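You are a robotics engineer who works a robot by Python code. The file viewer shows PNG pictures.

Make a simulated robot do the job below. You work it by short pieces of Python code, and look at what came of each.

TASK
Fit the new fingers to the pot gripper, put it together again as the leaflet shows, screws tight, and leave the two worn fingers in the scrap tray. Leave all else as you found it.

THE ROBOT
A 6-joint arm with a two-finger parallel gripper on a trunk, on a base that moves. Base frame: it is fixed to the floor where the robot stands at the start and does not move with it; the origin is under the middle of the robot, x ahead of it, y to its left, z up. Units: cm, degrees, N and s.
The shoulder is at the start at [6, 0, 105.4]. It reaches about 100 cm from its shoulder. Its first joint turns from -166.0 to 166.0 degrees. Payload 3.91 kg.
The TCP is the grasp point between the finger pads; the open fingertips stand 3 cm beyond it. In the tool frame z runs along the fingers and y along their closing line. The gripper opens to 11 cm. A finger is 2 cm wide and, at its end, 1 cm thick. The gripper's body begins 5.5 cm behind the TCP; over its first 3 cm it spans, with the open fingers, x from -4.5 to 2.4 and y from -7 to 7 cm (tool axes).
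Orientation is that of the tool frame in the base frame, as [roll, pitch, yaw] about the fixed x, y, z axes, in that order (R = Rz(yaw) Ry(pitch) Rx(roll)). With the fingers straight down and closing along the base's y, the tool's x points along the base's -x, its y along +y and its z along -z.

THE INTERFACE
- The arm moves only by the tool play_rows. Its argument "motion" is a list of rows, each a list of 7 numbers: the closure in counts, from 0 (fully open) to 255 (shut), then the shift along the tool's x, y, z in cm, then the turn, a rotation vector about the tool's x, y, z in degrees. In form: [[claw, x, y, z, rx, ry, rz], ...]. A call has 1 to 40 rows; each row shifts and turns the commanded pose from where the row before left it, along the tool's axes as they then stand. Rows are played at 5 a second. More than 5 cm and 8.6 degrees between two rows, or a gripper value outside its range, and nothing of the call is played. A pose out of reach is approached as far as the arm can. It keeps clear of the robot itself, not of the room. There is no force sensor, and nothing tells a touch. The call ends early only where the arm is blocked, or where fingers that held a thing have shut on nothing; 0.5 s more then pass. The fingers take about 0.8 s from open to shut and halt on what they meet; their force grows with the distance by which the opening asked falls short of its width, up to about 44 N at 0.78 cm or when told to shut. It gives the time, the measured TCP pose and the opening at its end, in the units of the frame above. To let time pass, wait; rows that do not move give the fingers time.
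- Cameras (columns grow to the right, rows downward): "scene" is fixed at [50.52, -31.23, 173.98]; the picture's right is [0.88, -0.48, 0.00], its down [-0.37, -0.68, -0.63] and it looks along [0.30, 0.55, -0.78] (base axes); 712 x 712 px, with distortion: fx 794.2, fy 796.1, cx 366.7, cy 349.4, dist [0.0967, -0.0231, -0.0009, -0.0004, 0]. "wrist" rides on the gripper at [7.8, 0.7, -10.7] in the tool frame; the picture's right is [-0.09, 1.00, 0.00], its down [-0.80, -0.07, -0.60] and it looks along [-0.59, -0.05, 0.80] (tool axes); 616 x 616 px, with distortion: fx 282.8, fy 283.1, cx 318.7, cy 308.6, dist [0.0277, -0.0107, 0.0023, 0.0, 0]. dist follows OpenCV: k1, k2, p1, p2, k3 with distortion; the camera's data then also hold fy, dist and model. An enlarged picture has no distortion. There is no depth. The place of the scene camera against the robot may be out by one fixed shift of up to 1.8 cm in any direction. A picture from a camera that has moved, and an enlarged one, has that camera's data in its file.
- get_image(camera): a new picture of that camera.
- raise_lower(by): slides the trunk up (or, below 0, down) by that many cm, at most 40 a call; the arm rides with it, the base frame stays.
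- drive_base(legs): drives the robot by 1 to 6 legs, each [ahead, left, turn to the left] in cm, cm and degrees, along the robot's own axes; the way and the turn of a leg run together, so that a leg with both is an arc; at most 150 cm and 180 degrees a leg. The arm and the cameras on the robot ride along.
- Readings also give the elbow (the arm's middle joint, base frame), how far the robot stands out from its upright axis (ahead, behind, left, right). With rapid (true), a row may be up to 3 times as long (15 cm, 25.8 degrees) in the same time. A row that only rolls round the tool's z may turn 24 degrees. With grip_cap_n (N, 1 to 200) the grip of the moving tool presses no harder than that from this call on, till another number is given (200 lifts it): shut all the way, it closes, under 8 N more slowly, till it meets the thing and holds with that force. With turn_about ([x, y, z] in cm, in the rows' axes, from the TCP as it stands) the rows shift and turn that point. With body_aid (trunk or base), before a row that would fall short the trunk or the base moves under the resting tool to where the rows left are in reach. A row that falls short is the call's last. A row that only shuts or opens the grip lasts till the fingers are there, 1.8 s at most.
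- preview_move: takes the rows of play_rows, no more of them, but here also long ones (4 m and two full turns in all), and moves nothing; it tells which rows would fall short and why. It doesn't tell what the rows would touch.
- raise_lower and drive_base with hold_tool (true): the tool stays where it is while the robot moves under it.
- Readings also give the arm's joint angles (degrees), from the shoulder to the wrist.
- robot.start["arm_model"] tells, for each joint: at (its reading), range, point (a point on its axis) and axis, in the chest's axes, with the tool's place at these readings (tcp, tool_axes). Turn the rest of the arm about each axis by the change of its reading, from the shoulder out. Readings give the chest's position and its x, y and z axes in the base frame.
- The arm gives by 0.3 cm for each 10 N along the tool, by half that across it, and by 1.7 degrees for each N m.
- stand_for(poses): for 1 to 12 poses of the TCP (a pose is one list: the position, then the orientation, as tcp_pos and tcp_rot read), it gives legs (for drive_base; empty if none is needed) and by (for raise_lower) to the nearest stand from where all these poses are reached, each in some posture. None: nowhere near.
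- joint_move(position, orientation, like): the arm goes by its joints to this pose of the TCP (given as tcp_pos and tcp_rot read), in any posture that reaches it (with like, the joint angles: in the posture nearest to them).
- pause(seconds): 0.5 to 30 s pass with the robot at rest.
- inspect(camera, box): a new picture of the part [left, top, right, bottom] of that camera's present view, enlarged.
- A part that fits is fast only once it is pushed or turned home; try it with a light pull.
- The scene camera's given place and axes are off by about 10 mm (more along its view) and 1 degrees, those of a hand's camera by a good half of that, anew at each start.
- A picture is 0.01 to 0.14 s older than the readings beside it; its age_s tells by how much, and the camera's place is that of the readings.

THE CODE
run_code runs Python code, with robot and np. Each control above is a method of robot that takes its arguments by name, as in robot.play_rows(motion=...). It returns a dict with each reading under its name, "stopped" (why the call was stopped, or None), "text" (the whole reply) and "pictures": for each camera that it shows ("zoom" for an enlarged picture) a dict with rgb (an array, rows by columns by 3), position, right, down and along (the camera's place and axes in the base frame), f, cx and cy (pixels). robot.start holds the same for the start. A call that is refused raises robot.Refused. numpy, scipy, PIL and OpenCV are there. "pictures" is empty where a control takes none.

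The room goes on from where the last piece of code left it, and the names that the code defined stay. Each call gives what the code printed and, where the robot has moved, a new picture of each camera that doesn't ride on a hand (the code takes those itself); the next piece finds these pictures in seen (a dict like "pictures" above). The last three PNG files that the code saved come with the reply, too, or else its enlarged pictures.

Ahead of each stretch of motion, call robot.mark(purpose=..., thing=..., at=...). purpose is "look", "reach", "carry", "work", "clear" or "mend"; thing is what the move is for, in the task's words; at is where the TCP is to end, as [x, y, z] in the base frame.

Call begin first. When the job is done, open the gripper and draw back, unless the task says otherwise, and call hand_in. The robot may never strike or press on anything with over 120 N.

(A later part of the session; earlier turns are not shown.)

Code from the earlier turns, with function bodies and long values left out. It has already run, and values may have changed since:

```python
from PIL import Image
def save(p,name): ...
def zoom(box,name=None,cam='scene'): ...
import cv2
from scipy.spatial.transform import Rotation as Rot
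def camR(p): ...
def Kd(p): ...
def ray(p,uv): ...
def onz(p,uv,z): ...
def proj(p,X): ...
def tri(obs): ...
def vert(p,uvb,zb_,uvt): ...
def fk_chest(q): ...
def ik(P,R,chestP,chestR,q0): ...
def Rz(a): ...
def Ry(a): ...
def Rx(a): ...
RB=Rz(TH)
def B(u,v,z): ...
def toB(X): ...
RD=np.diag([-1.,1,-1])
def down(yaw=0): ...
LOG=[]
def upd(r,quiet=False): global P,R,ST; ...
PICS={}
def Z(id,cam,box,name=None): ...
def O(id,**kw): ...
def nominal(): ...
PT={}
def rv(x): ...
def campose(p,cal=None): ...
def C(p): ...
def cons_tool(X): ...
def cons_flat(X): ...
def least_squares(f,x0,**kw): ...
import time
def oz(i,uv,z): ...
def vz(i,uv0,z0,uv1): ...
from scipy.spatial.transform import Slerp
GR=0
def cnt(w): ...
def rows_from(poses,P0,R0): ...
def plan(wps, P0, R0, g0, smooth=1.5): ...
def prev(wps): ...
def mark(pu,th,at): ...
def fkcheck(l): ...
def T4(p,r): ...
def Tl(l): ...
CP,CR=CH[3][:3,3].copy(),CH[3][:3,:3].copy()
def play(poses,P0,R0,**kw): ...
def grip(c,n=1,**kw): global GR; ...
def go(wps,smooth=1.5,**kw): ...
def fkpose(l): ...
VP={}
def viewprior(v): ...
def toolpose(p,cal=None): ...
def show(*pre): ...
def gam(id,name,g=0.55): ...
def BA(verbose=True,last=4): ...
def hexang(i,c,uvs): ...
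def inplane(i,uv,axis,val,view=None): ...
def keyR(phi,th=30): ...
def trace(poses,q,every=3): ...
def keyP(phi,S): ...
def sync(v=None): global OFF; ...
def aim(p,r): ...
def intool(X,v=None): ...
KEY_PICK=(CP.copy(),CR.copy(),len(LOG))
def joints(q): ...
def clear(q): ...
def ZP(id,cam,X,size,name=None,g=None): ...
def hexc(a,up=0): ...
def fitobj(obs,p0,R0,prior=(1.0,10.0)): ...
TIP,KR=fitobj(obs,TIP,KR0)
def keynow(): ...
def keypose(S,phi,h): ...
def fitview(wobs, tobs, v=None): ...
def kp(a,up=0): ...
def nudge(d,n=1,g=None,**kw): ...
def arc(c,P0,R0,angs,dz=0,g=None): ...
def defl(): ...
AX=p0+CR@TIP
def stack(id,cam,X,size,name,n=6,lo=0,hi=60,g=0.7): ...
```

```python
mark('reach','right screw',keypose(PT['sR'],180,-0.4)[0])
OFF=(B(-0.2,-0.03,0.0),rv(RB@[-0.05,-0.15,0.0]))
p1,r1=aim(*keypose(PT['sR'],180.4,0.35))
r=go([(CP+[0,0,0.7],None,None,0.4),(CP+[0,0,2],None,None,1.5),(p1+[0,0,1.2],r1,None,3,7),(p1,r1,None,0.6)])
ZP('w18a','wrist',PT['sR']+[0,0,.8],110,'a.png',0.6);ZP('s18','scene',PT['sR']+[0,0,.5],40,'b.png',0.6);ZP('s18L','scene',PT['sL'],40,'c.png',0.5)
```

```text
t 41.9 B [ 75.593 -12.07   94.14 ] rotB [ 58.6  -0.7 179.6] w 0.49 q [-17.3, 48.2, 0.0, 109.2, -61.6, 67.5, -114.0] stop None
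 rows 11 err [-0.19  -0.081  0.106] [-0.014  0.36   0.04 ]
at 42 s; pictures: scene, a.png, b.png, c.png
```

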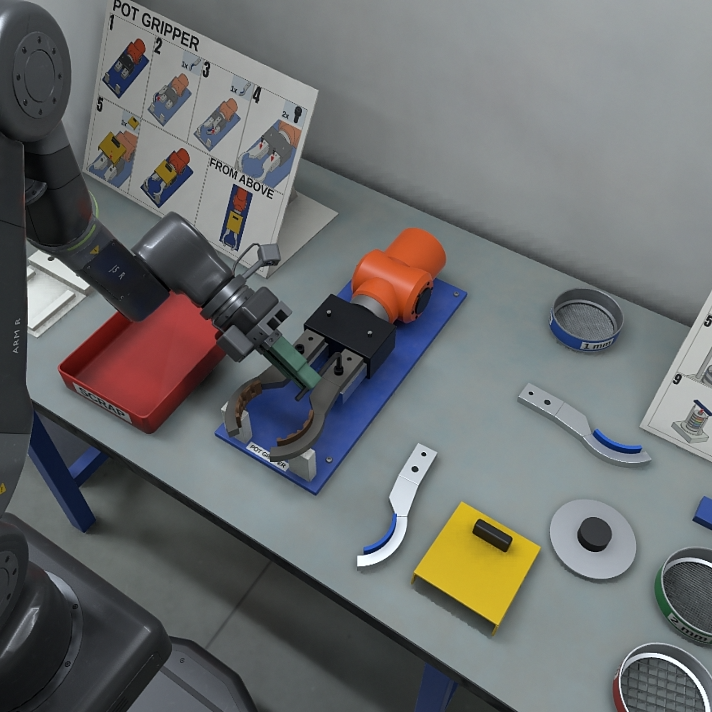

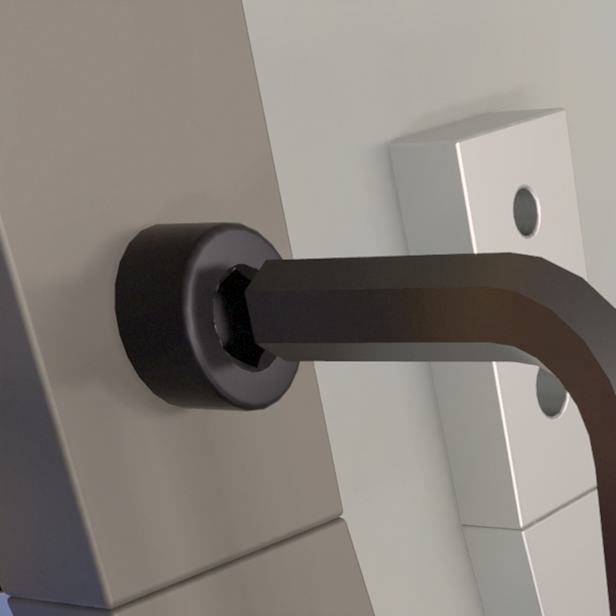

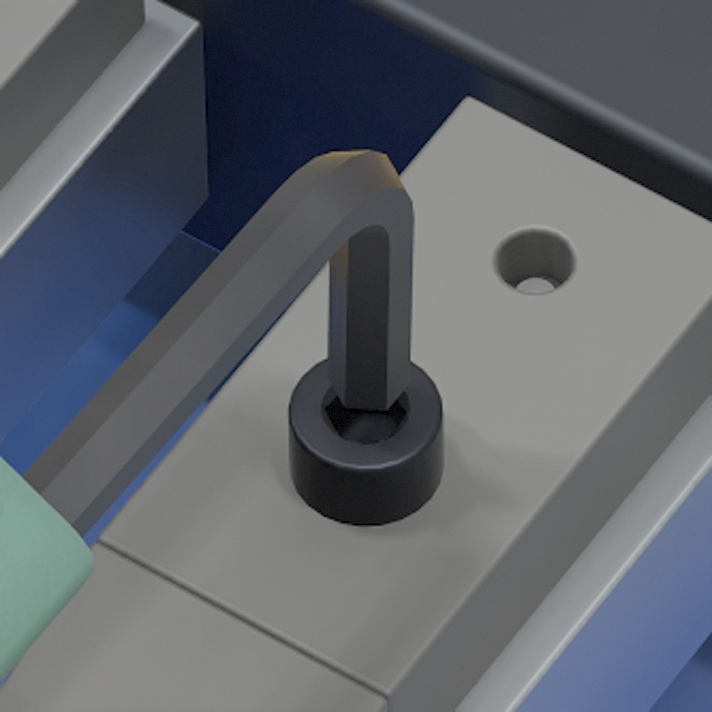

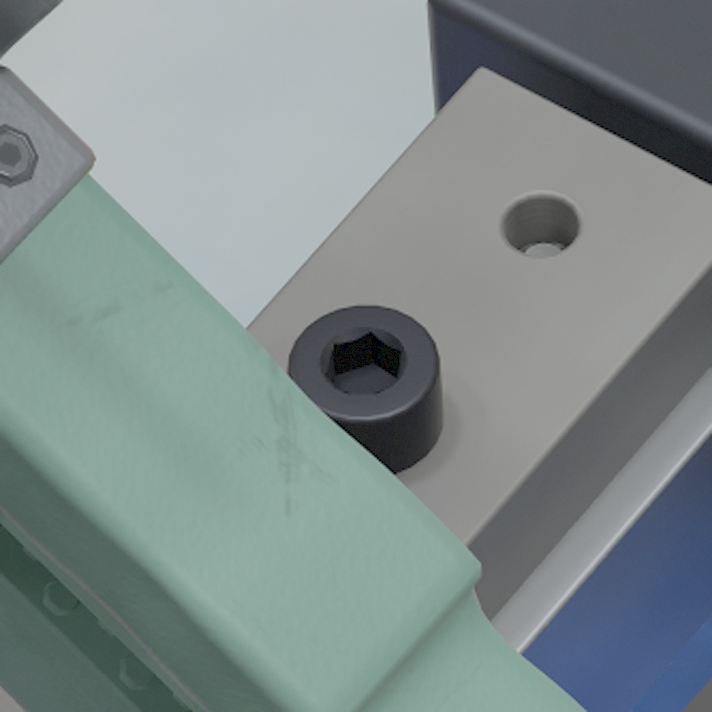

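```python
fitview([('w18a','sR',(246,317)),('w18a','oRsO',(342,516)),('w18a','oRsI',(110,608)),('w18a','f1p',(527,212)),('w18a','f1eI',(457,143)),('w18a','f1sI',(522,528))],[('s18',kp(0),(346,408)),('s18',kp(300),(387,410)),('s18',kp(240),(410,381)),('w18a',kp(120),(245,291)),('w18a',kp(60),(254,342)),('w18a',kp(180),(267,260))])
keynow();show('sR')
print(vz('s18L',proj(C('s18L'),PT['sL'])[0],PT['sL'][2],(364,362)),proj(C('s18L'),PT['sL']))
```

```text
res [ 2.7  0.6  0.4 -0.2 -1.7  1.1 -1.6 -0.8 -0.9 -1.3 -1.1  0.6 -0.4 -0.
 -0.4 -0.1 -0.5  0.7 -3.   0.9 -1.   1.2 -3.5 -0.5] [ 0.009  0.077 -0.038  0.223  0.168  0.032]
off [-0.129 -0.05  -0.005] [0.216 0.172 0.173]
tip [ 81.707 -14.083  89.49 ] rot [  -0.269   -0.32  -179.426]
sR [ 81.656 -14.102  89.188]
[array([81.606, -7.691, 89.165]), array([81.604, -7.688, 89.188])] [[364.545 363.62 ]]
at 42 s; pictures: none, as the robot has not moved
```

```python
mark('work','right screw',keypose(PT['sR'],230,-0.4)[0])
p0=CP+B(-0.05,-0.015,-0.1)
r=play([(p0,CR,GR),(p0+[0,0,-0.15],CR,GR),(p0+[0,0,-0.3],CR,GR),(p0+[0,0,-0.45],CR,GR)],CP,CR);defl()
ZP('w19a','wrist',PT['sR']+[0,0,.8],110,'a.png',0.6);ZP('s19','scene',PT['sR']+[0,0,.5],40,'b.png',0.6)
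```

```text
t 43.1 B [ 75.51  -11.992  93.58 ] rotB [ 58.6  -0.4 179.7] w 0.49 q [-17.4, 48.8, 0.0, 109.4, -62.0, 67.2, -112.9] stop None
 rows 4 err [-0.223  0.013  0.096] [-0.016  0.06   0.14 ]
defl [-0.315  0.024  0.159] [-0.095 -0.046  0.037] phi cmd 180.40006666208234
at 43 s; pictures: scene, a.png, b.png
```

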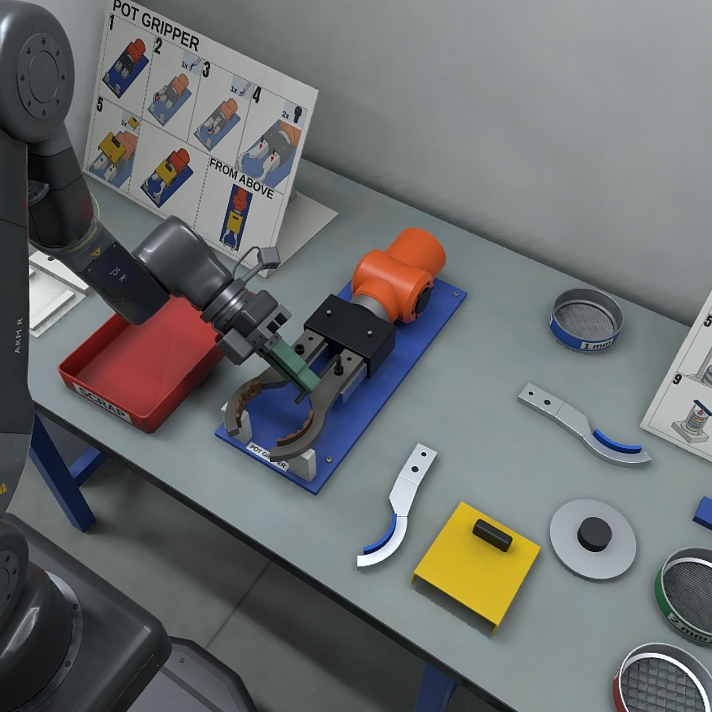

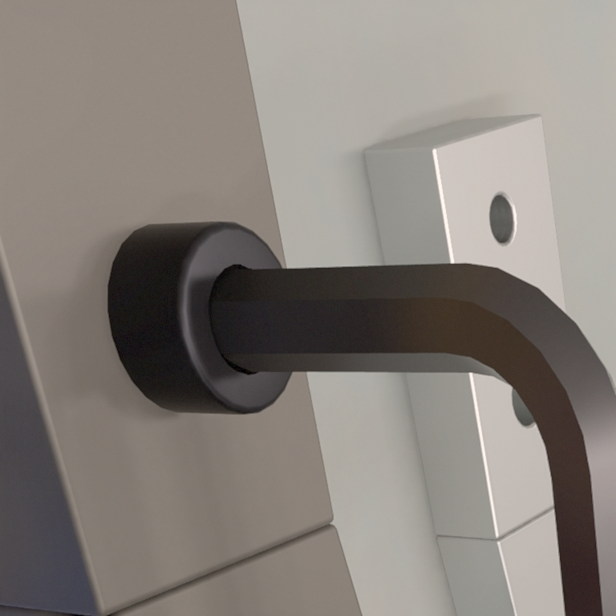

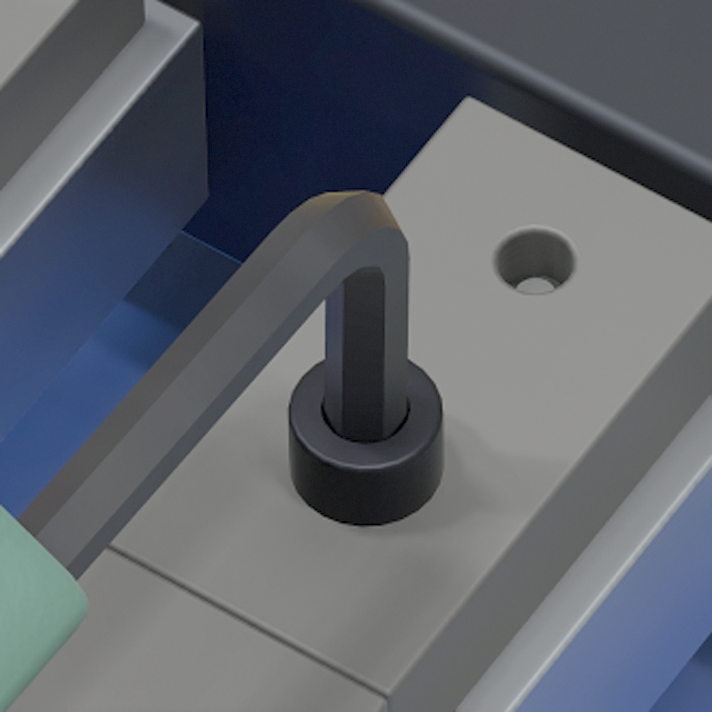

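```python
p0=CP+[0,0,-0.2];AX=p0+CR@TIP
Z('w20_0','wrist',[210,100,340,230])
r=play([(p0,CR,GR)]+arc(AX,p0,CR,[1.5,4]),CP,CR);defl();Z('w20_1','wrist',[210,100,340,230])
r=play(arc(AX,CP,CR,[1.5,3]),CP,CR);defl();Z('w20_2','wrist',[210,100,340,230])
r=play(arc(AX,CP,CR,[2,5,10,15,20,25,30,35,39,42,43],dz=0.02),CP,CR);defl();Z('w20_3','wrist',[210,100,340,230])
im=np.vstack([np.hstack([PICS[f'w20_{k}']['rgb'] for k in ks]) for ks in((0,1),(2,3))]);Image.fromarray((255*(im/255)**.6).astype(np.uint8)).save('a.png')
```

```text
t 44.0 B [ 75.396 -12.225  93.4  ] rotB [  58.6   -0.2 -176.7] w 0.49 q [-16.7, 48.4, 0.0, 112.0, -66.8, 64.8, -111.4] stop None
 rows 3 err [-0.207  0.207  0.116] [-0.008 -0.141 -0.26 ]
defl [-0.308  0.074  0.135] [-0.073 -0.139 -0.189] phi cmd 184.4000666620823
t 44.8 B [ 75.28  -12.799  93.33 ] rotB [  58.6   -0.3 -173.5] w 0.49 q [-15.8, 47.9, 0.0, 114.2, -71.2, 63.0, -110.2] stop None
 rows 2 err [-0.245 -0.04   0.046] [-0.012 -0.042 -0.06 ]
defl [-0.328  0.005  0.085] [-0.106 -0.107  0.001] phi cmd 187.40006666208234
t 47.2 B [ 76.061 -17.422  93.37 ] rotB [  58.5   -0.4 -130.8] w 0.49 q [14.2, 43.6, 0.0, 128.9, -151.3, 51.9, -94.6] stop None
 rows 11 err [-0.244 -0.032  0.066] [ 0.009  0.102 -0.361]
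defl [-0.338  0.086  0.134] [ 0.025 -0.002 -0.229] phi cmd 230.40006666208237
at 47 s; pictures: scene, a.png
```

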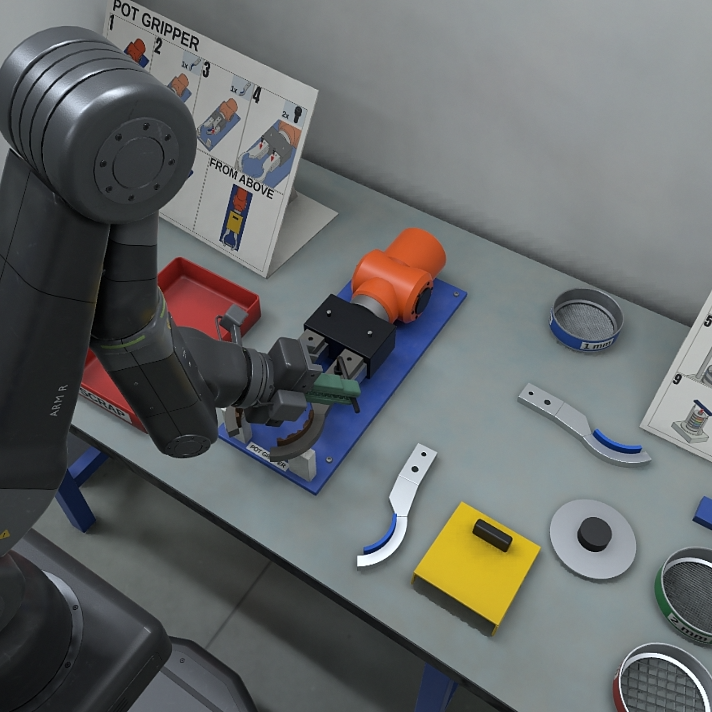

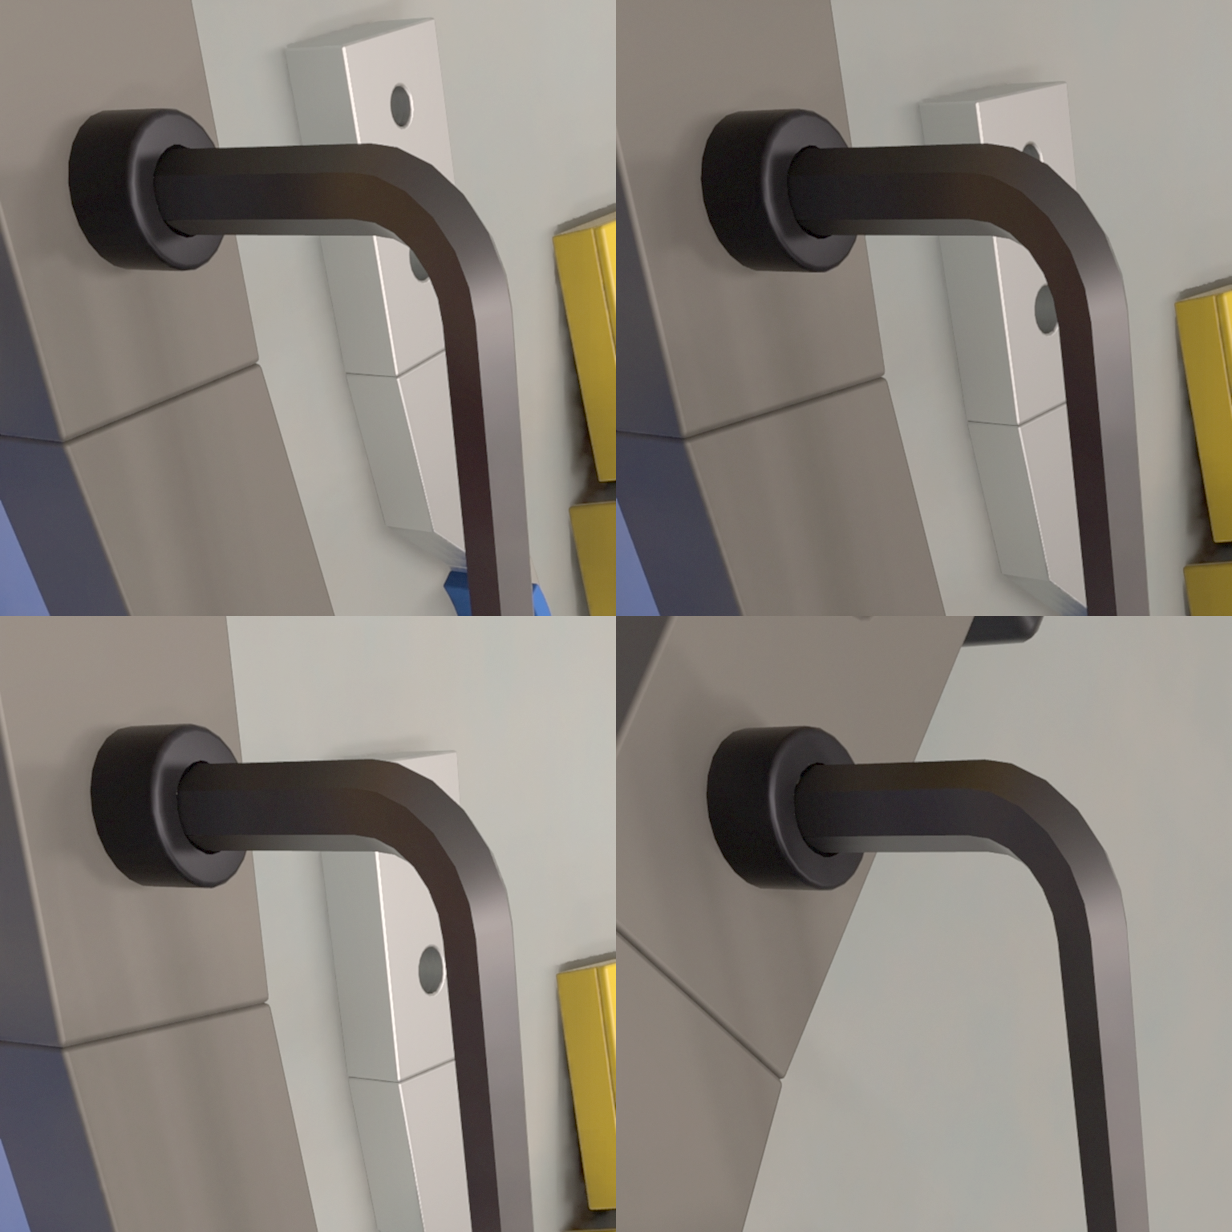

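```python
pk,rk,_=KEY_PICK
def sl(a,b,t): return Slerp([0,1],Rot.from_matrix([a,b]))(t).as_matrix()
wps=[(CP+[0,0,0.7],None,None,0.4),(CP+[0,0,3],None,None,1.5),(B(73,15,96),sl(CR,rk,.55),None,4.5),(pk+[0,0,4],rk,None,4.5),(pk+[0,0,0.1],rk,None,1)]
ps=plan(wps,CP,CR,GR,2);q=trace(ps,np.array(ST['joint angles']),2)
print(robot.preview_move(motion=rows_from(ps,CP,CR))['text'])
```

```text
0 [ 76.3 -17.4  93.4] [  14.   44.    0.  129. -152.   52.  -95.] 0.0
2 [ 76.3 -17.4  94.5] [  14.   42.    0.  129. -151.   50.  -96.] 0.0
4 [ 76.1 -15.1  96.2] [   8.   37.    0.  130. -140.   47.  -96.] 0.0
6 [75.4 -9.  96.2] [  -8.   36.    0.  129. -115.   44.  -91.] 0.0
8 [74.8 -2.7 96.2] [-22.  35.   0. 126. -91.  43. -87.] 0.0
10 [74.2  3.6 96.1] [-33.  34.   0. 121. -71.  43. -83.] 0.0
12 [73.5  9.9 96. ] [-41.  35.   0. 115. -56.  44. -76.] 0.0
14 [72.8 15.9 95.5] [-47.  36.   0. 110. -47.  43. -65.] 0.0
16 [72.1 21.3 93.5] [-51.  39.   0. 107. -44.  39. -48.] 0.0
18 [71.3 26.7 91.5] [-55.  43.   0. 105. -46.  34. -28.] 0.0
20 [70.5 32.  89.4] [-58.  47.   0. 103. -54.  29.  -3.] 0.0
22 [69.8 36.7 87.3] [-60.  51.   0. 101. -66.  27.  24.] 0.0
24 [69.7 37.5 85.3] [-60.  54.   0. 100. -73.  25.  33.] 0.0
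26 [69.7 37.5 83.6] [-60.  56.   0. 100. -77.  25.  38.] 0.0
27 [69.7 37.5 83.3] [-59.  56.   0. 100. -78.  25.  38.] 0.0
every row is in reach
at 47 s; pictures: scene
```

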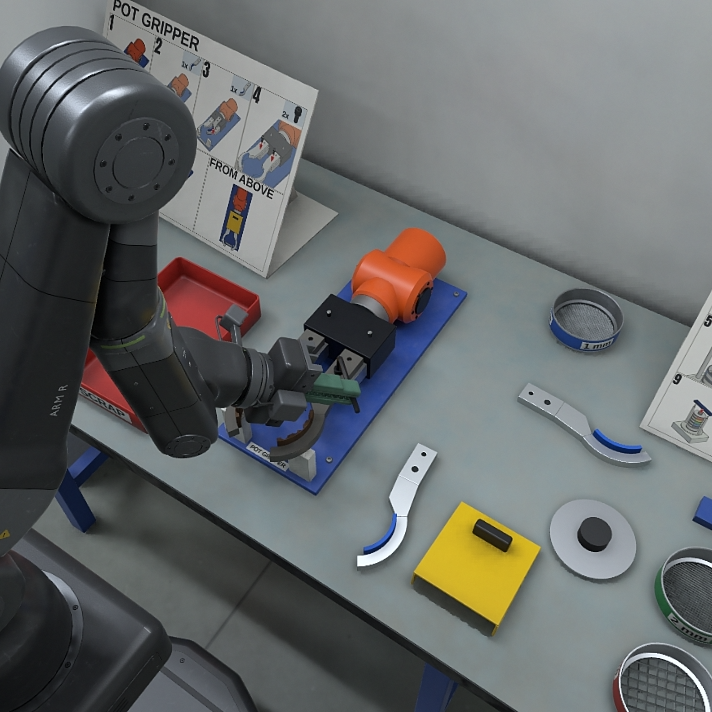

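```python
mark('carry','hex key',pk)
wps[-1]=(pk+[0,0,0.25],rk,None,1)
r=go(wps,smooth=2);defl()
Z('w21','wrist',[200,110,440,350],'a.png');Z('s21','scene',[0,232,110,342],'b.png');Z('s21s','scene',[280,322,360,402]);gam('s21s','c.png')
```

```text
t 53.2 B [69.543 37.548 83.75 ] rotB [-30.1   0.1  93.8] w 0.49 q [-59.8, 55.6, 0.0, 100.7, -77.8, 25.1, 38.3] stop None
 rows 28 err [-0.164  0.029  0.258] [-0.149 -0.363  0.007]
defl [-0.172  0.117  0.076] [-0.215 -0.389 -0.07 ] phi cmd 93.6275158999688
at 53 s; pictures: scene, a.png, b.png, c.png
```

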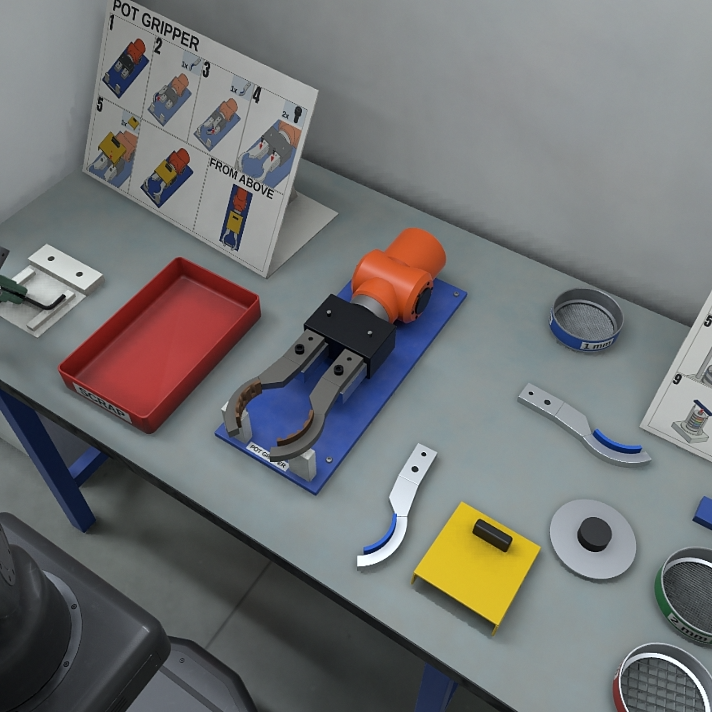

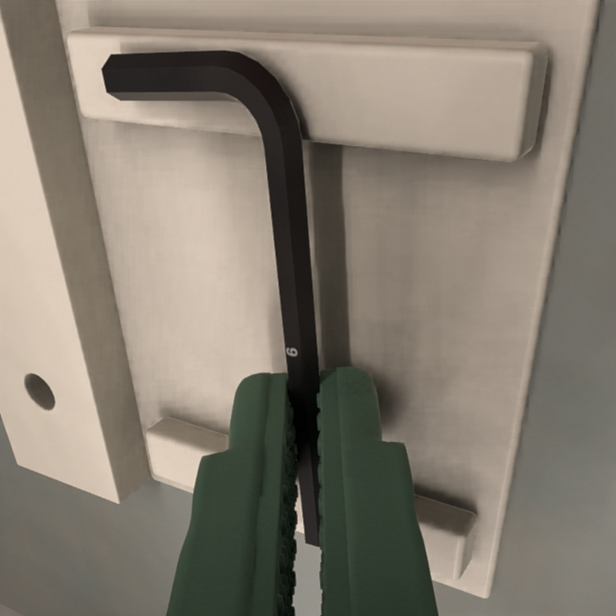

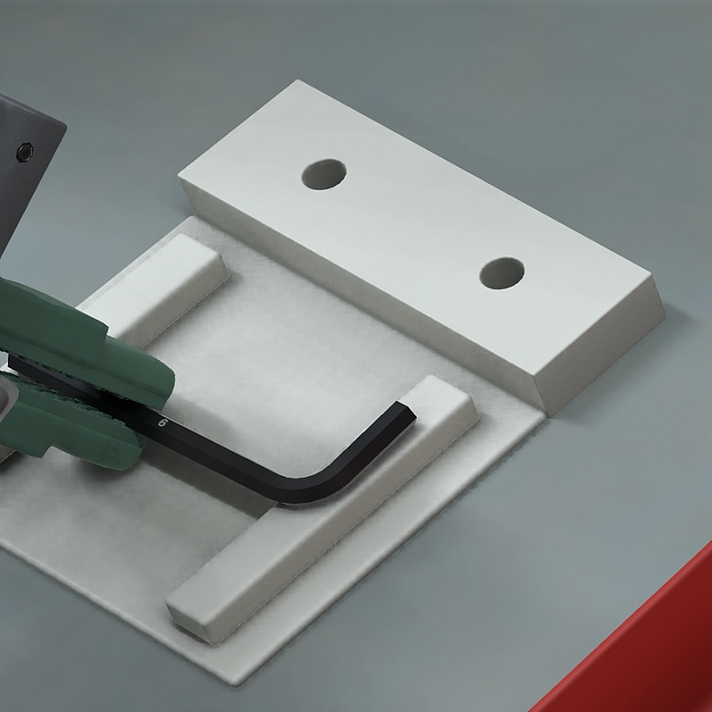

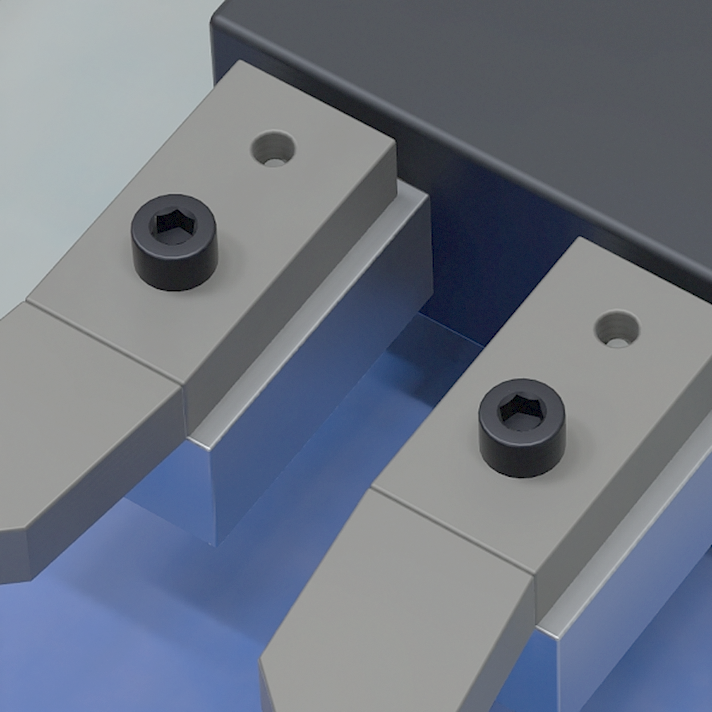

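```python
mark('clear','hex key',CP-CR[:,2]*3)
grip(cnt(1.35))
KEY_PUT=(CP.copy(),CR.copy())
Z('w22','wrist',[200,110,440,350],'c.png')
show('sL','sR','oLp','oRp','hL','hR')
ZG=PT['oLp'][2]+0.2+2.97
mark('reach','left screw',[*PT['sL'][:2],ZG])
OFF=(B(-0.18,-0.02,0.05),rv(RB@[-0.05,-0.1,0.0]))
p1,r1=aim(np.r_[PT['sL'][:2],ZG+1.2],down(-30))
wps=[(CP-CR[:,2]*2.5,None,None,1.3),(B(71,27,94),sl(CR,r1,.28),cnt(2.3),4.5),(p1+B(-0.5,2,2.5),sl(CR,r1,.95),None,4.5),(p1,r1,None,1.5)]
r=go(wps,smooth=2);defl()
Z('w23','wrist',[170,110,470,410],'a.png');ZP('s23','scene',PT['sL']+[0,0,3],130,'b.png')
```

```text
t 54.1 B [69.589 37.569 83.62 ] rotB [-30.1  -0.2  93.8] w 1.24 q [-59.6, 55.5, 0.0, 100.8, -78.3, 24.8, 38.7] stop None
sR [ 81.656 -14.102  89.188]
sL [81.606 -7.691 89.165]
oRp [ 84.261 -14.073  88.351]
oLp [84.208 -7.659 88.35 ]
hR [78.86  33.149 81.578]
hL [78.819 39.155 81.568]
t 59.0 B [81.529 -7.669 92.67 ] rotB [  0.    0.2 -29.9] w 2.18 q [-4.0, 41.1, 0.0, 91.3, 0.0, 47.7, 33.6] stop None
 rows 22 err [-0.257  0.002 -0.   ] [0.05  0.073 0.1  ]
defl [-0.363  0.029 -0.063] [-0.089  0.021  0.016] phi cmd 330.27534199279376
at 59 s; pictures: scene, c.png, a.png, b.png
```

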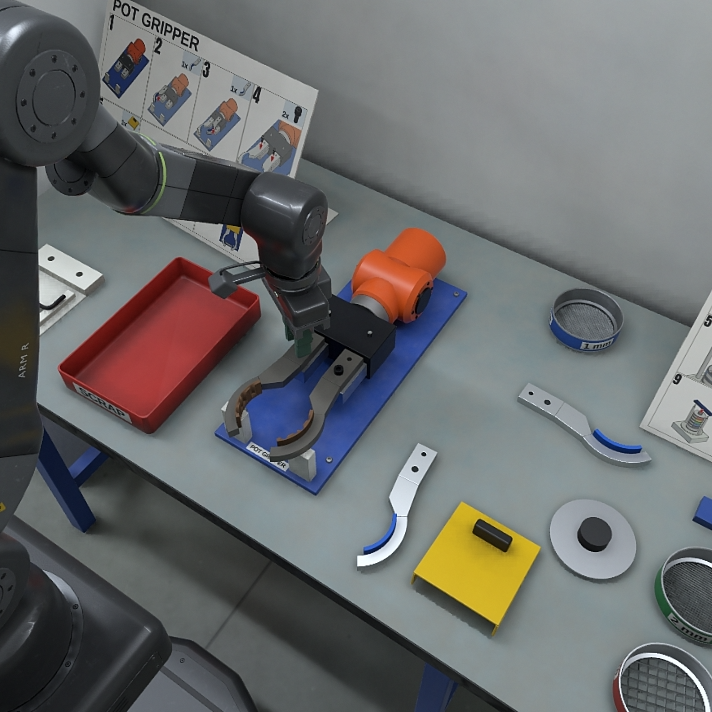

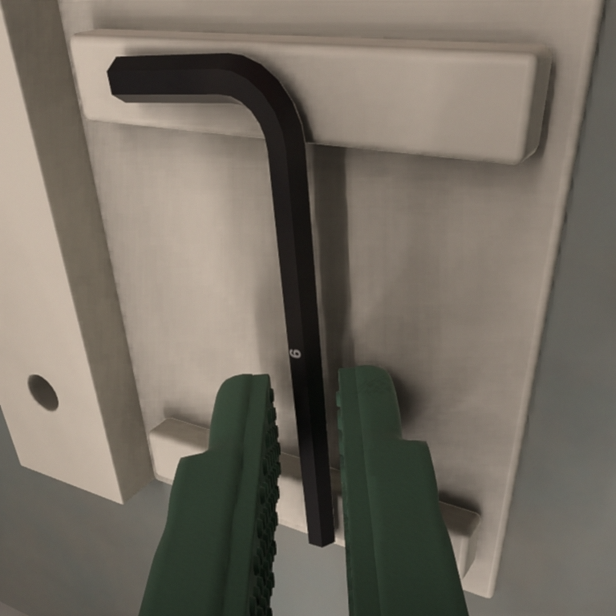

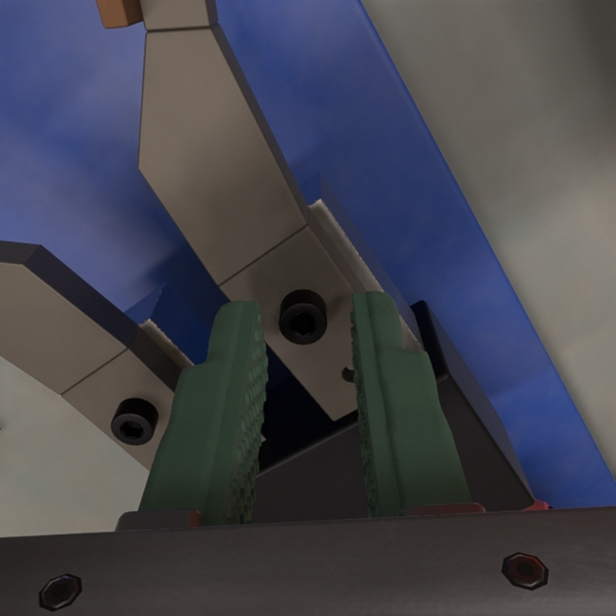

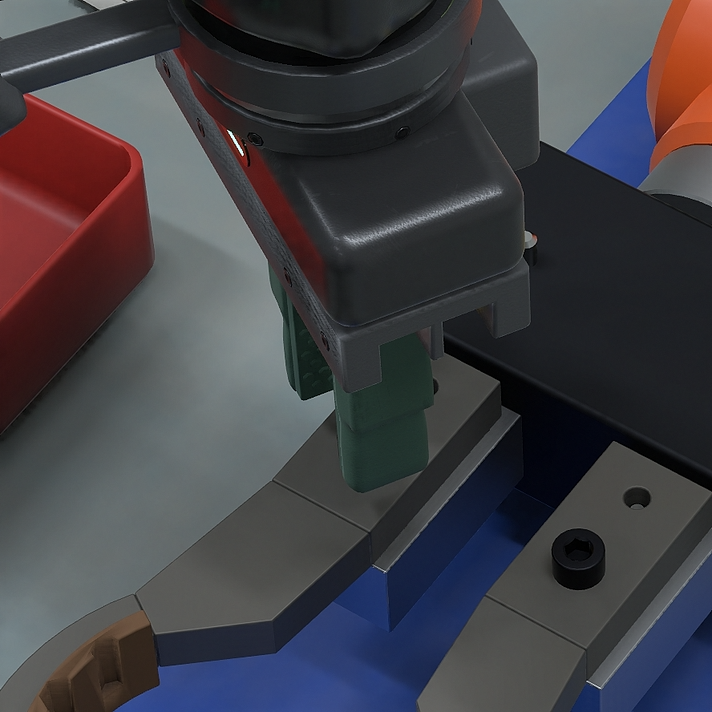

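```python
O('w23',oLsO=(307,224),oLsI=(219,286),oLkink=(138,167),oLjO=(211,27),oRsI=(128,349),oRsO=(61,395),oRkink=(22,265),oLeI=(333,421),jLfO=(321,200),jRfI=(150,320))
O('s23',T_s1=(325.5,342),T_s2=(289,276),T_s3=(201,127.5),T_s4=(167,68.5))
VP.clear();t=time.time();BA(last=2);sync();print(time.time()-t)
print(intool(PT['sL']),toB(toolpose(len(LOG))[0]-PT['sL']),proj(C('w23'),PT['sL']+[0,0,.03]));show('sL','sR','oLp')
```

```text
res w1e T_c3 [-2.827  0.728]
  res w1e T_c4 [-3.164  1.135]
cost 53.84503779268721 258
scene [-0.047  1.045  0.61  -1.246  0.74  -0.514]
wrist [-0.224 -0.02   0.37  -0.94  -0.095 -0.434]
view 13 [ 0.061 -0.014 -0.082  0.031  0.01  -0.   ]
view 27 [-0.013  0.077 -0.014 -0.006  0.019 -0.028]
off [-0.229  0.108 -0.031] [-0.008  0.025  0.109]
1.0645527839660645
[-0.118 -0.117  3.467] [-0.036  0.157  3.467] [[303.419 324.952]]
sR [ 81.642 -14.128  89.196]
sL [81.594 -7.72  89.172]
oLp [84.195 -7.689 88.358]
at 59 s; pictures: none, as the robot has not moved
```

```python
def rollposes(P0,R0,ang,g,vmax=23.5):
    n=int(np.ceil(abs(ang)/vmax+1.0));w=np.ones(n)
    if n>2: w[0]=w[-1]=0.5
    a=np.cumsum(w)/w.sum()*ang
    return [(P0,R0@Rz(-x),g) for x in a]
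def yaw(): return Rot.from_matrix(RB.T@CR@RD.T).as_euler('xyz',degrees=True)[2]
ZG=PT['oLp'][2]+0.2+2.97
p1,_=aim(np.r_[PT['sL'][:2],ZG],down(-30));r1=down(-30)
r=play(plan([(p1,r1,None,0.6)],CP,CR,GR,1)+[(p1,r1,255)],CP,CR);defl()
Z('w24','wrist',[250,200,390,340]);gam('w24','a.png')
mark('work','left screw',p1)
r=play(rollposes(CP,CR,198,255),CP,CR);defl()
Z('w25','wrist',[250,200,390,340]);gam('w25','b.png');ZP('s25','scene',PT['sL'],40,'c.png',0.55)
```

```text
t 60.5 B [81.553 -7.772 91.71 ] rotB [  0.1   0.2 -29.9] w 1.08 q [-3.8, 42.0, 0.0, 91.5, 0.2, 46.4, 33.2] stop None
 rows 4 err [-0.269  0.056  0.151] [0.186 0.123 0.1  ]
defl [-0.355  0.072  0.208] [ 0.121 -0.077  0.078] phi cmd 330.275435781444
t 62.9 B [81.65  -7.824 91.8  ] rotB [ -0.2  -0.2 168. ] w 1.07 q [-3.8, 42.1, 0.0, 91.3, 0.2, 46.8, -164.8] stop None
 rows 10 err [-0.173  0.004  0.241] [ 0.237  0.154 -0.   ]
defl [-0.393  0.124  0.246] [0.078 0.201 0.091] phi cmd 168.27543578144403
at 63 s; pictures: scene, a.png, b.png, c.png
```

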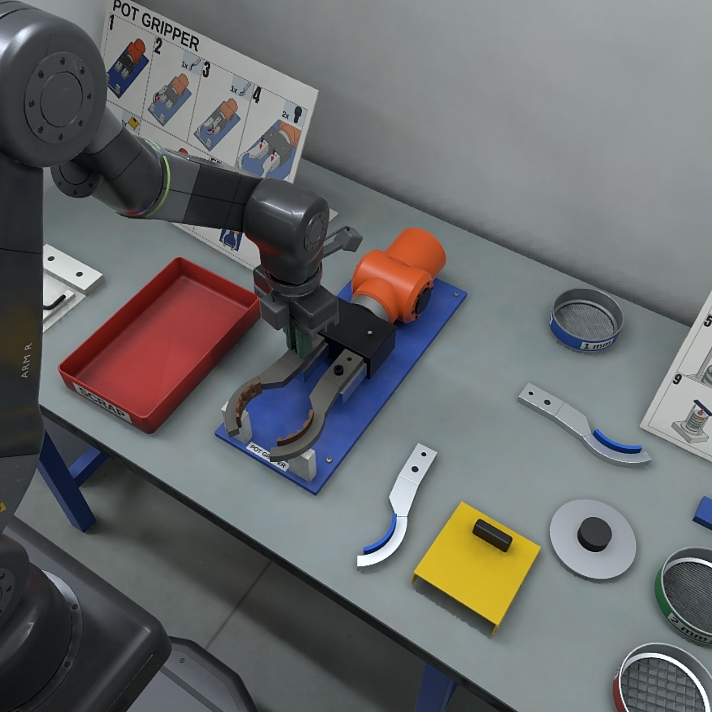

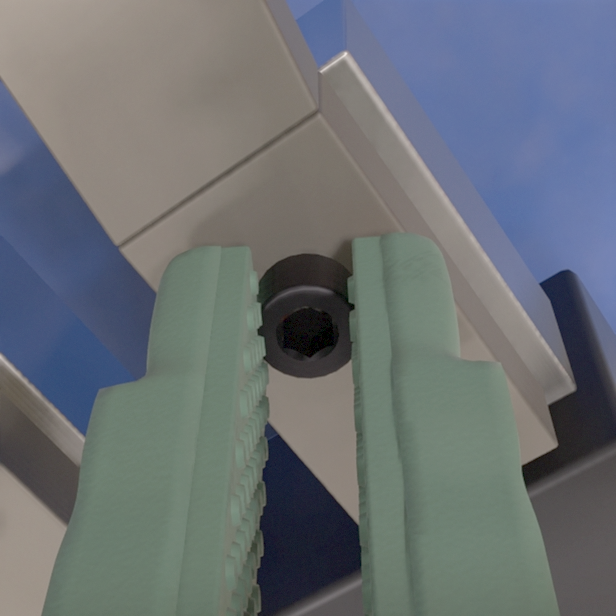

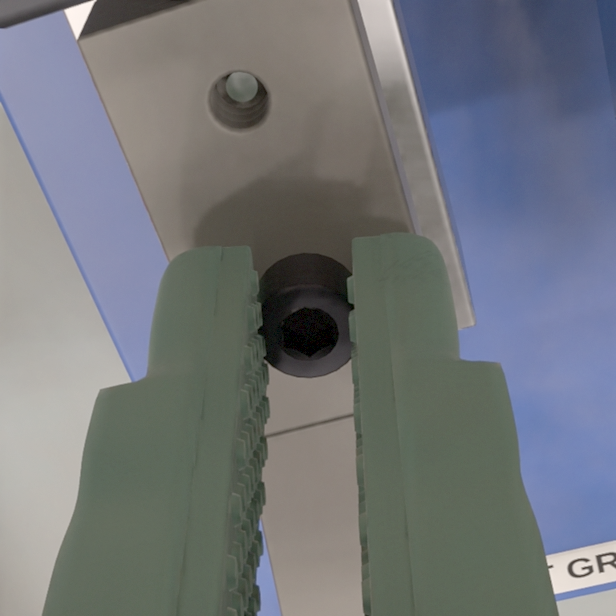

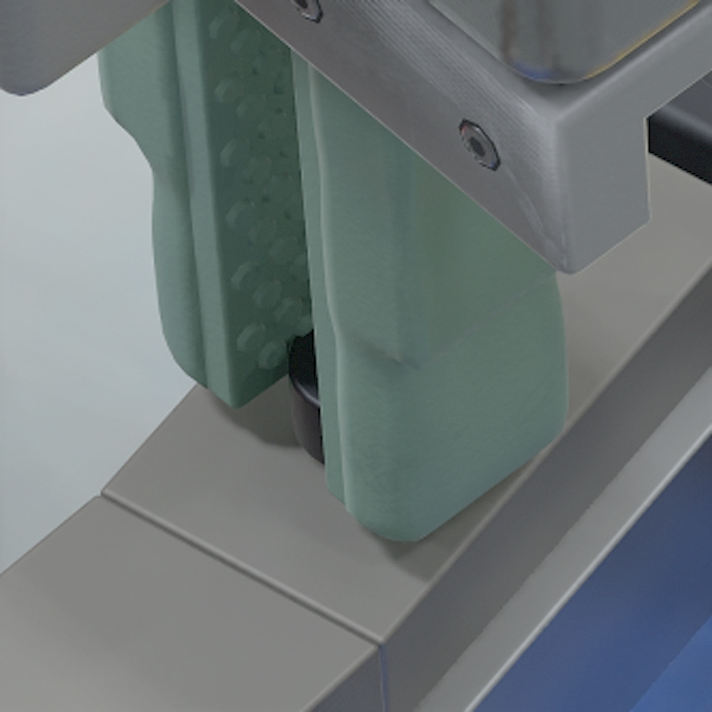

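```python
OP=cnt(2.3)
r=play([(CP,CR,OP)]+rollposes(CP,CR,-330,OP),CP,CR);defl()
ZP('s26','scene',PT['sL'],40,'a.png',0.55);Z('w26','wrist',[250,200,390,340]);gam('w26','b.png')
print(proj(C('s26'),[PT['sL'],PT['sL']+[0,0,1]]))
```

```text
t 67.1 B [81.446 -7.738 91.65 ] rotB [  -0.1   -0.1 -162. ] w 2.27 q [-3.8, 42.2, 0.0, 91.5, 0.1, 46.5, 165.2] stop None
 rows 17 err [-0.376  0.091  0.091] [ 0.064  0.126 -0.   ]
defl [-0.35   0.088  0.135] [0.03  0.224 0.147] phi cmd 198.27543578144403
[[364.582 363.642]
 [358.606 291.704]]
at 67 s; pictures: scene, a.png, b.png
```

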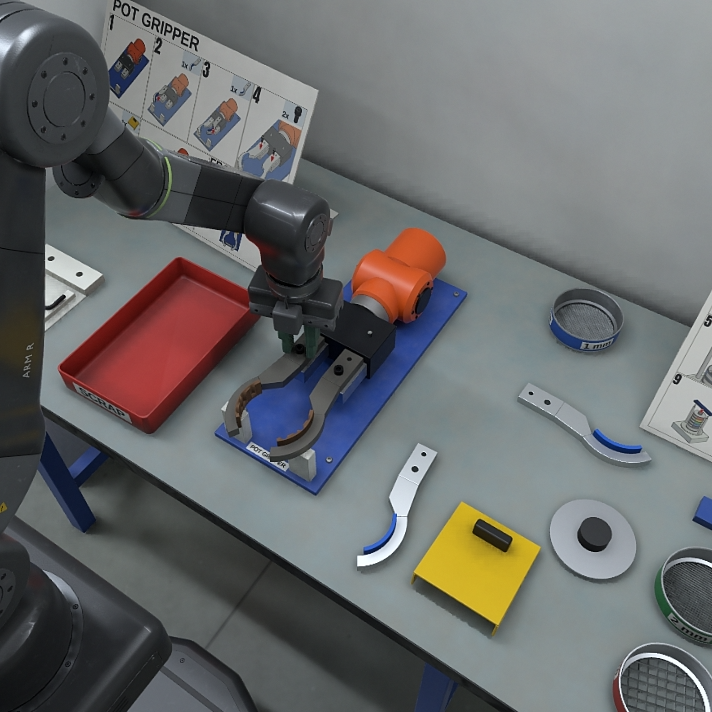

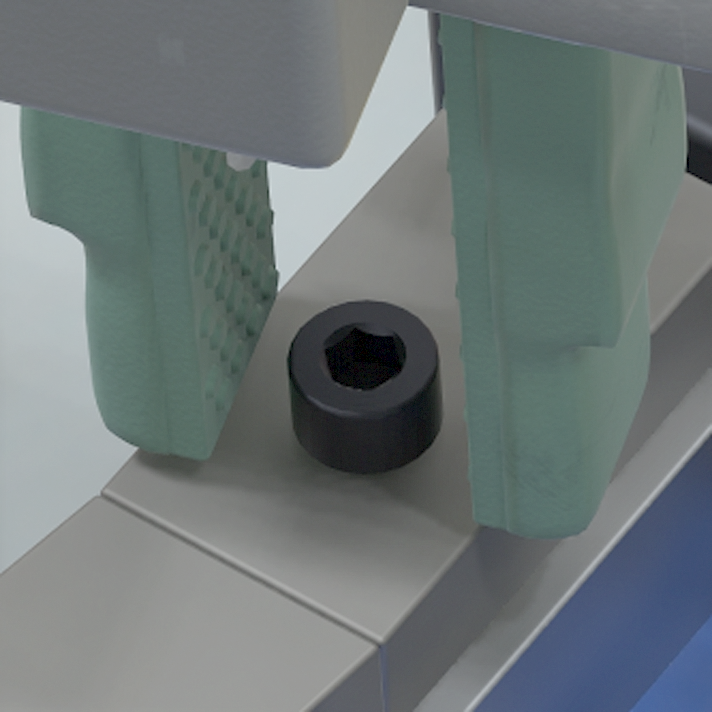

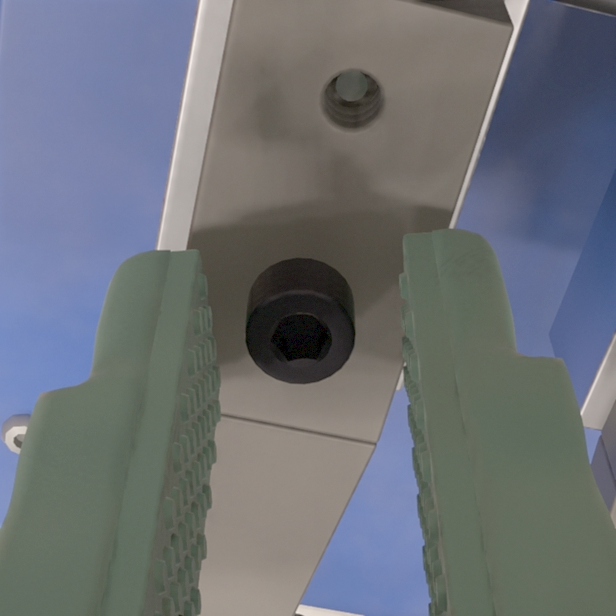

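```python
def headz(id,S):
    g=cv2.GaussianBlur(PICS[id]['rgb'].astype(np.float32).max(2),(0,0),1.5)
    p0,p1=proj(C(id),[S,S+[0,0,1]])
    m=(g<55).astype(np.uint8);m=cv2.morphologyEx(m,cv2.MORPH_CLOSE,np.ones((11,11)));n,lab,st,ce=cv2.connectedComponentsWithStats(m);k=lab[int(p0[1])+15,int(p0[0])]
    return st[k][:4],round((p0[1]-56-st[k][1])/(p0[1]-p1[1]),3)
print(headz('s26',PT['sL']),headz('s18L',PT['sL']))
def pulltest(S,d=0.3):
    a=Z('pa','wrist',[200,90,440,330]);za=fkpose(ST)[0][2];ZP('psa','scene',S,40)
    nudge([0,0,d]);b=Z('pb','wrist',[200,90,440,330]);ZP('psb','scene',S,40)
    A=PICS['psa']['rgb'].astype(np.float32);Bb=PICS['psb']['rgb'].astype(np.float32)
    def gm(x): x=cv2.GaussianBlur(x,(0,0),2);return np.clip((x[...,1]-x[...,0])/(x[...,1]+5)*5-0.4,0,1)
    ga,gb=gm(A),gm(Bb);res=cv2.matchTemplate(gb[330:640,110:630],ga[380:600,130:610],cv2.TM_SQDIFF);y,x=np.unravel_index(res.argmin(),res.shape)
    print('pull: fk rise',round(fkpose(ST)[0][2]-za,2),'seen rise',round((50-y)/72,2),'dx',x-20)
    Image.fromarray((255*(np.hstack([A,Bb])/255)**.55).astype(np.uint8)).save('a.png')
    return (50-y)/72
r=play([(CP,CR,255)]+rollposes(CP,CR,330,255),CP,CR);defl()
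pulltest(PT['sL'],0.35)
```

```text
(array([ 85,   0, 532, 712], dtype=int32), np.float64(4.276)) (array([287, 305, 157, 174], dtype=int32), np.float64(0.037))
t 71.4 B [81.564 -7.71  91.81 ] rotB [ -0.3   0.  168.1] w 1.19 q [-3.8, 42.0, 0.0, 91.5, 0.2, 46.3, -164.8] stop None
 rows 17 err [-0.259  0.118  0.251] [ 0.293 -0.062  0.1  ]
defl [-0.282  0.14   0.316] [ 0.111 -0.194  0.078] phi cmd 168.27543578144403
t 71.7 B [81.572 -7.715 91.81 ] rotB [ -0.3  -0.1 168.1] w 1.19 q [-3.7, 42.0, 0.0, 91.4, 0.3, 46.5, -165.0] stop None
 rows 1 err [-0.25   0.114 -0.099] [0.314 0.036 0.1  ]
pull: fk rise -0.01 seen rise 0.0 dx 0
at 72 s; pictures: scene, a.png
```

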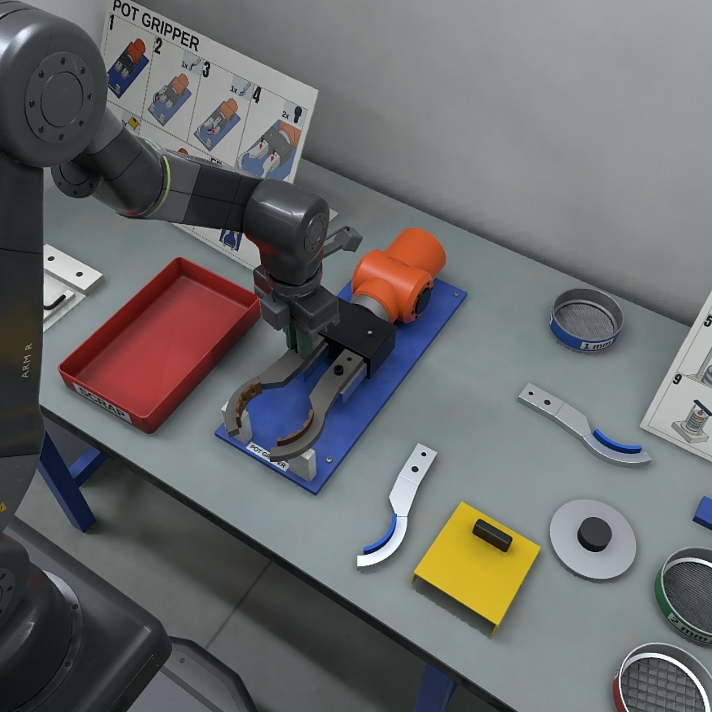

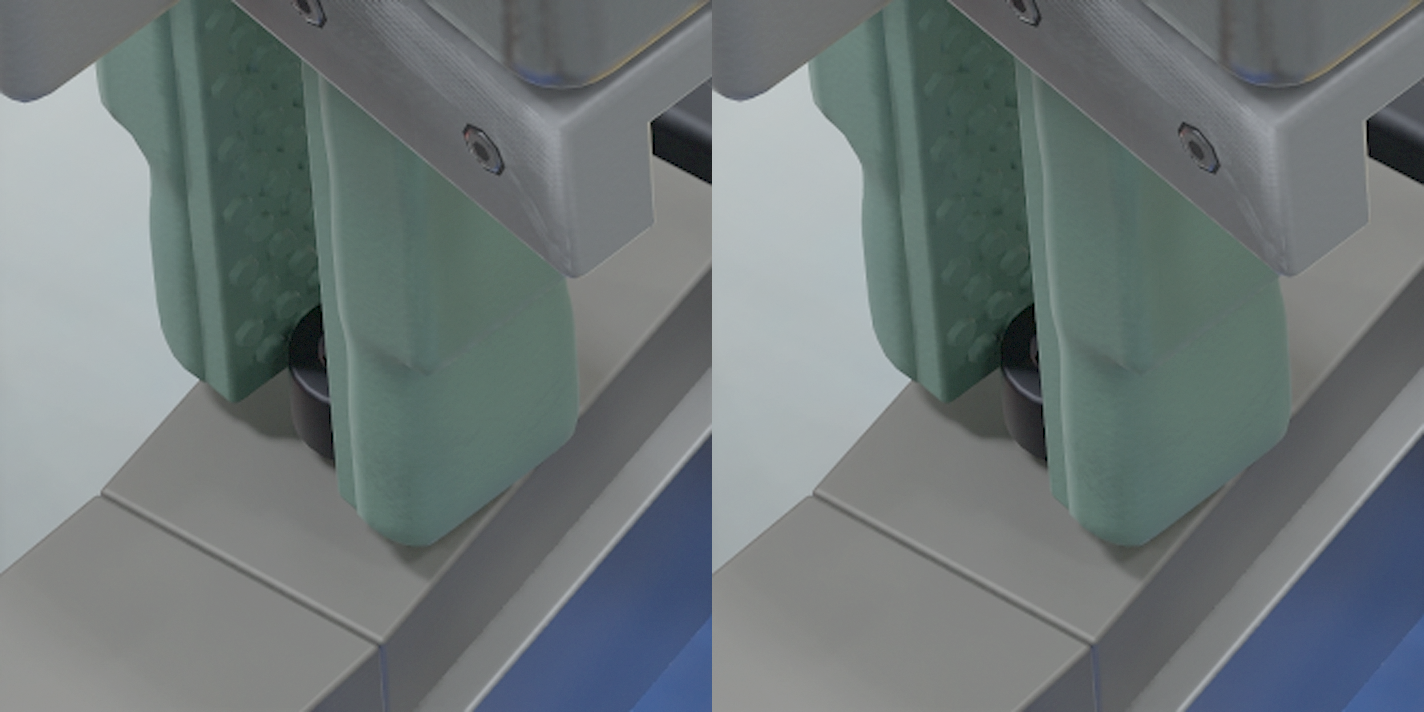

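```python
def stroke_out(dz=-0.22,ang=330):
    p=CP+[0,0,dz];back=rollposes(p,CR,-ang,OP);rb=back[-1][1]
    return play([(p,CR,255),(p,CR,OP)]+back+[(p,rb,255)]+rollposes(p,rb,ang,255),CP,CR)
turns=615
for k in range(2):
    r=stroke_out();turns+=330;defl()
    if r['stopped'] or pulltest(PT['sL'],0.35)>0.12: break
print(turns)
Z('w27','wrist',[250,200,390,340]);gam('w27','b.png')
```

```text
t 80.1 B [81.634 -7.748 91.83 ] rotB [ -0.2  -0.1 168.1] w 1.12 q [-3.8, 41.9, 0.0, 91.4, 0.2, 46.6, -164.8] stop None
 rows 35 err [-0.188  0.08   0.141] [0.216 0.056 0.1  ]
defl [-0.271  0.163  0.307] [ 0.095 -0.091  0.086] phi cmd 168.27543578144403
t 80.4 B [81.634 -7.748 91.83 ] rotB [ -0.1  -0.2 168.2] w 1.12 q [-3.8, 41.9, 0.0, 91.4, 0.2, 46.7, -164.8] stop None
 rows 1 err [-0.188  0.08  -0.209] [0.139 0.175 0.2  ]
pull: fk rise -0.05 seen rise 0.0 dx 0
t 88.8 B [81.656 -7.601 91.99 ] rotB [ -0.1  -0.3 168.3] w 1.19 q [-3.8, 41.9, 0.0, 91.2, 0.2, 47.0, -165.0] stop None
 rows 35 err [-0.166  0.227  0.171] [0.159 0.273 0.3  ]
defl [-0.233  0.15   0.248] [0.1   0.116 0.287] phi cmd 168.27543578144403
t 89.1 B [81.656 -7.601 92.   ] rotB [ -0.2  -0.3 168.2] w 1.19 q [-3.7, 41.8, 0.0, 91.2, 0.3, 47.1, -164.9] stop None
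 rows 1 err [-0.166  0.227 -0.169] [0.258 0.252 0.199]
pull: fk rise 0.03 seen rise 0.0 dx 0
1275
at 89 s; pictures: scene, a.png, b.png
```

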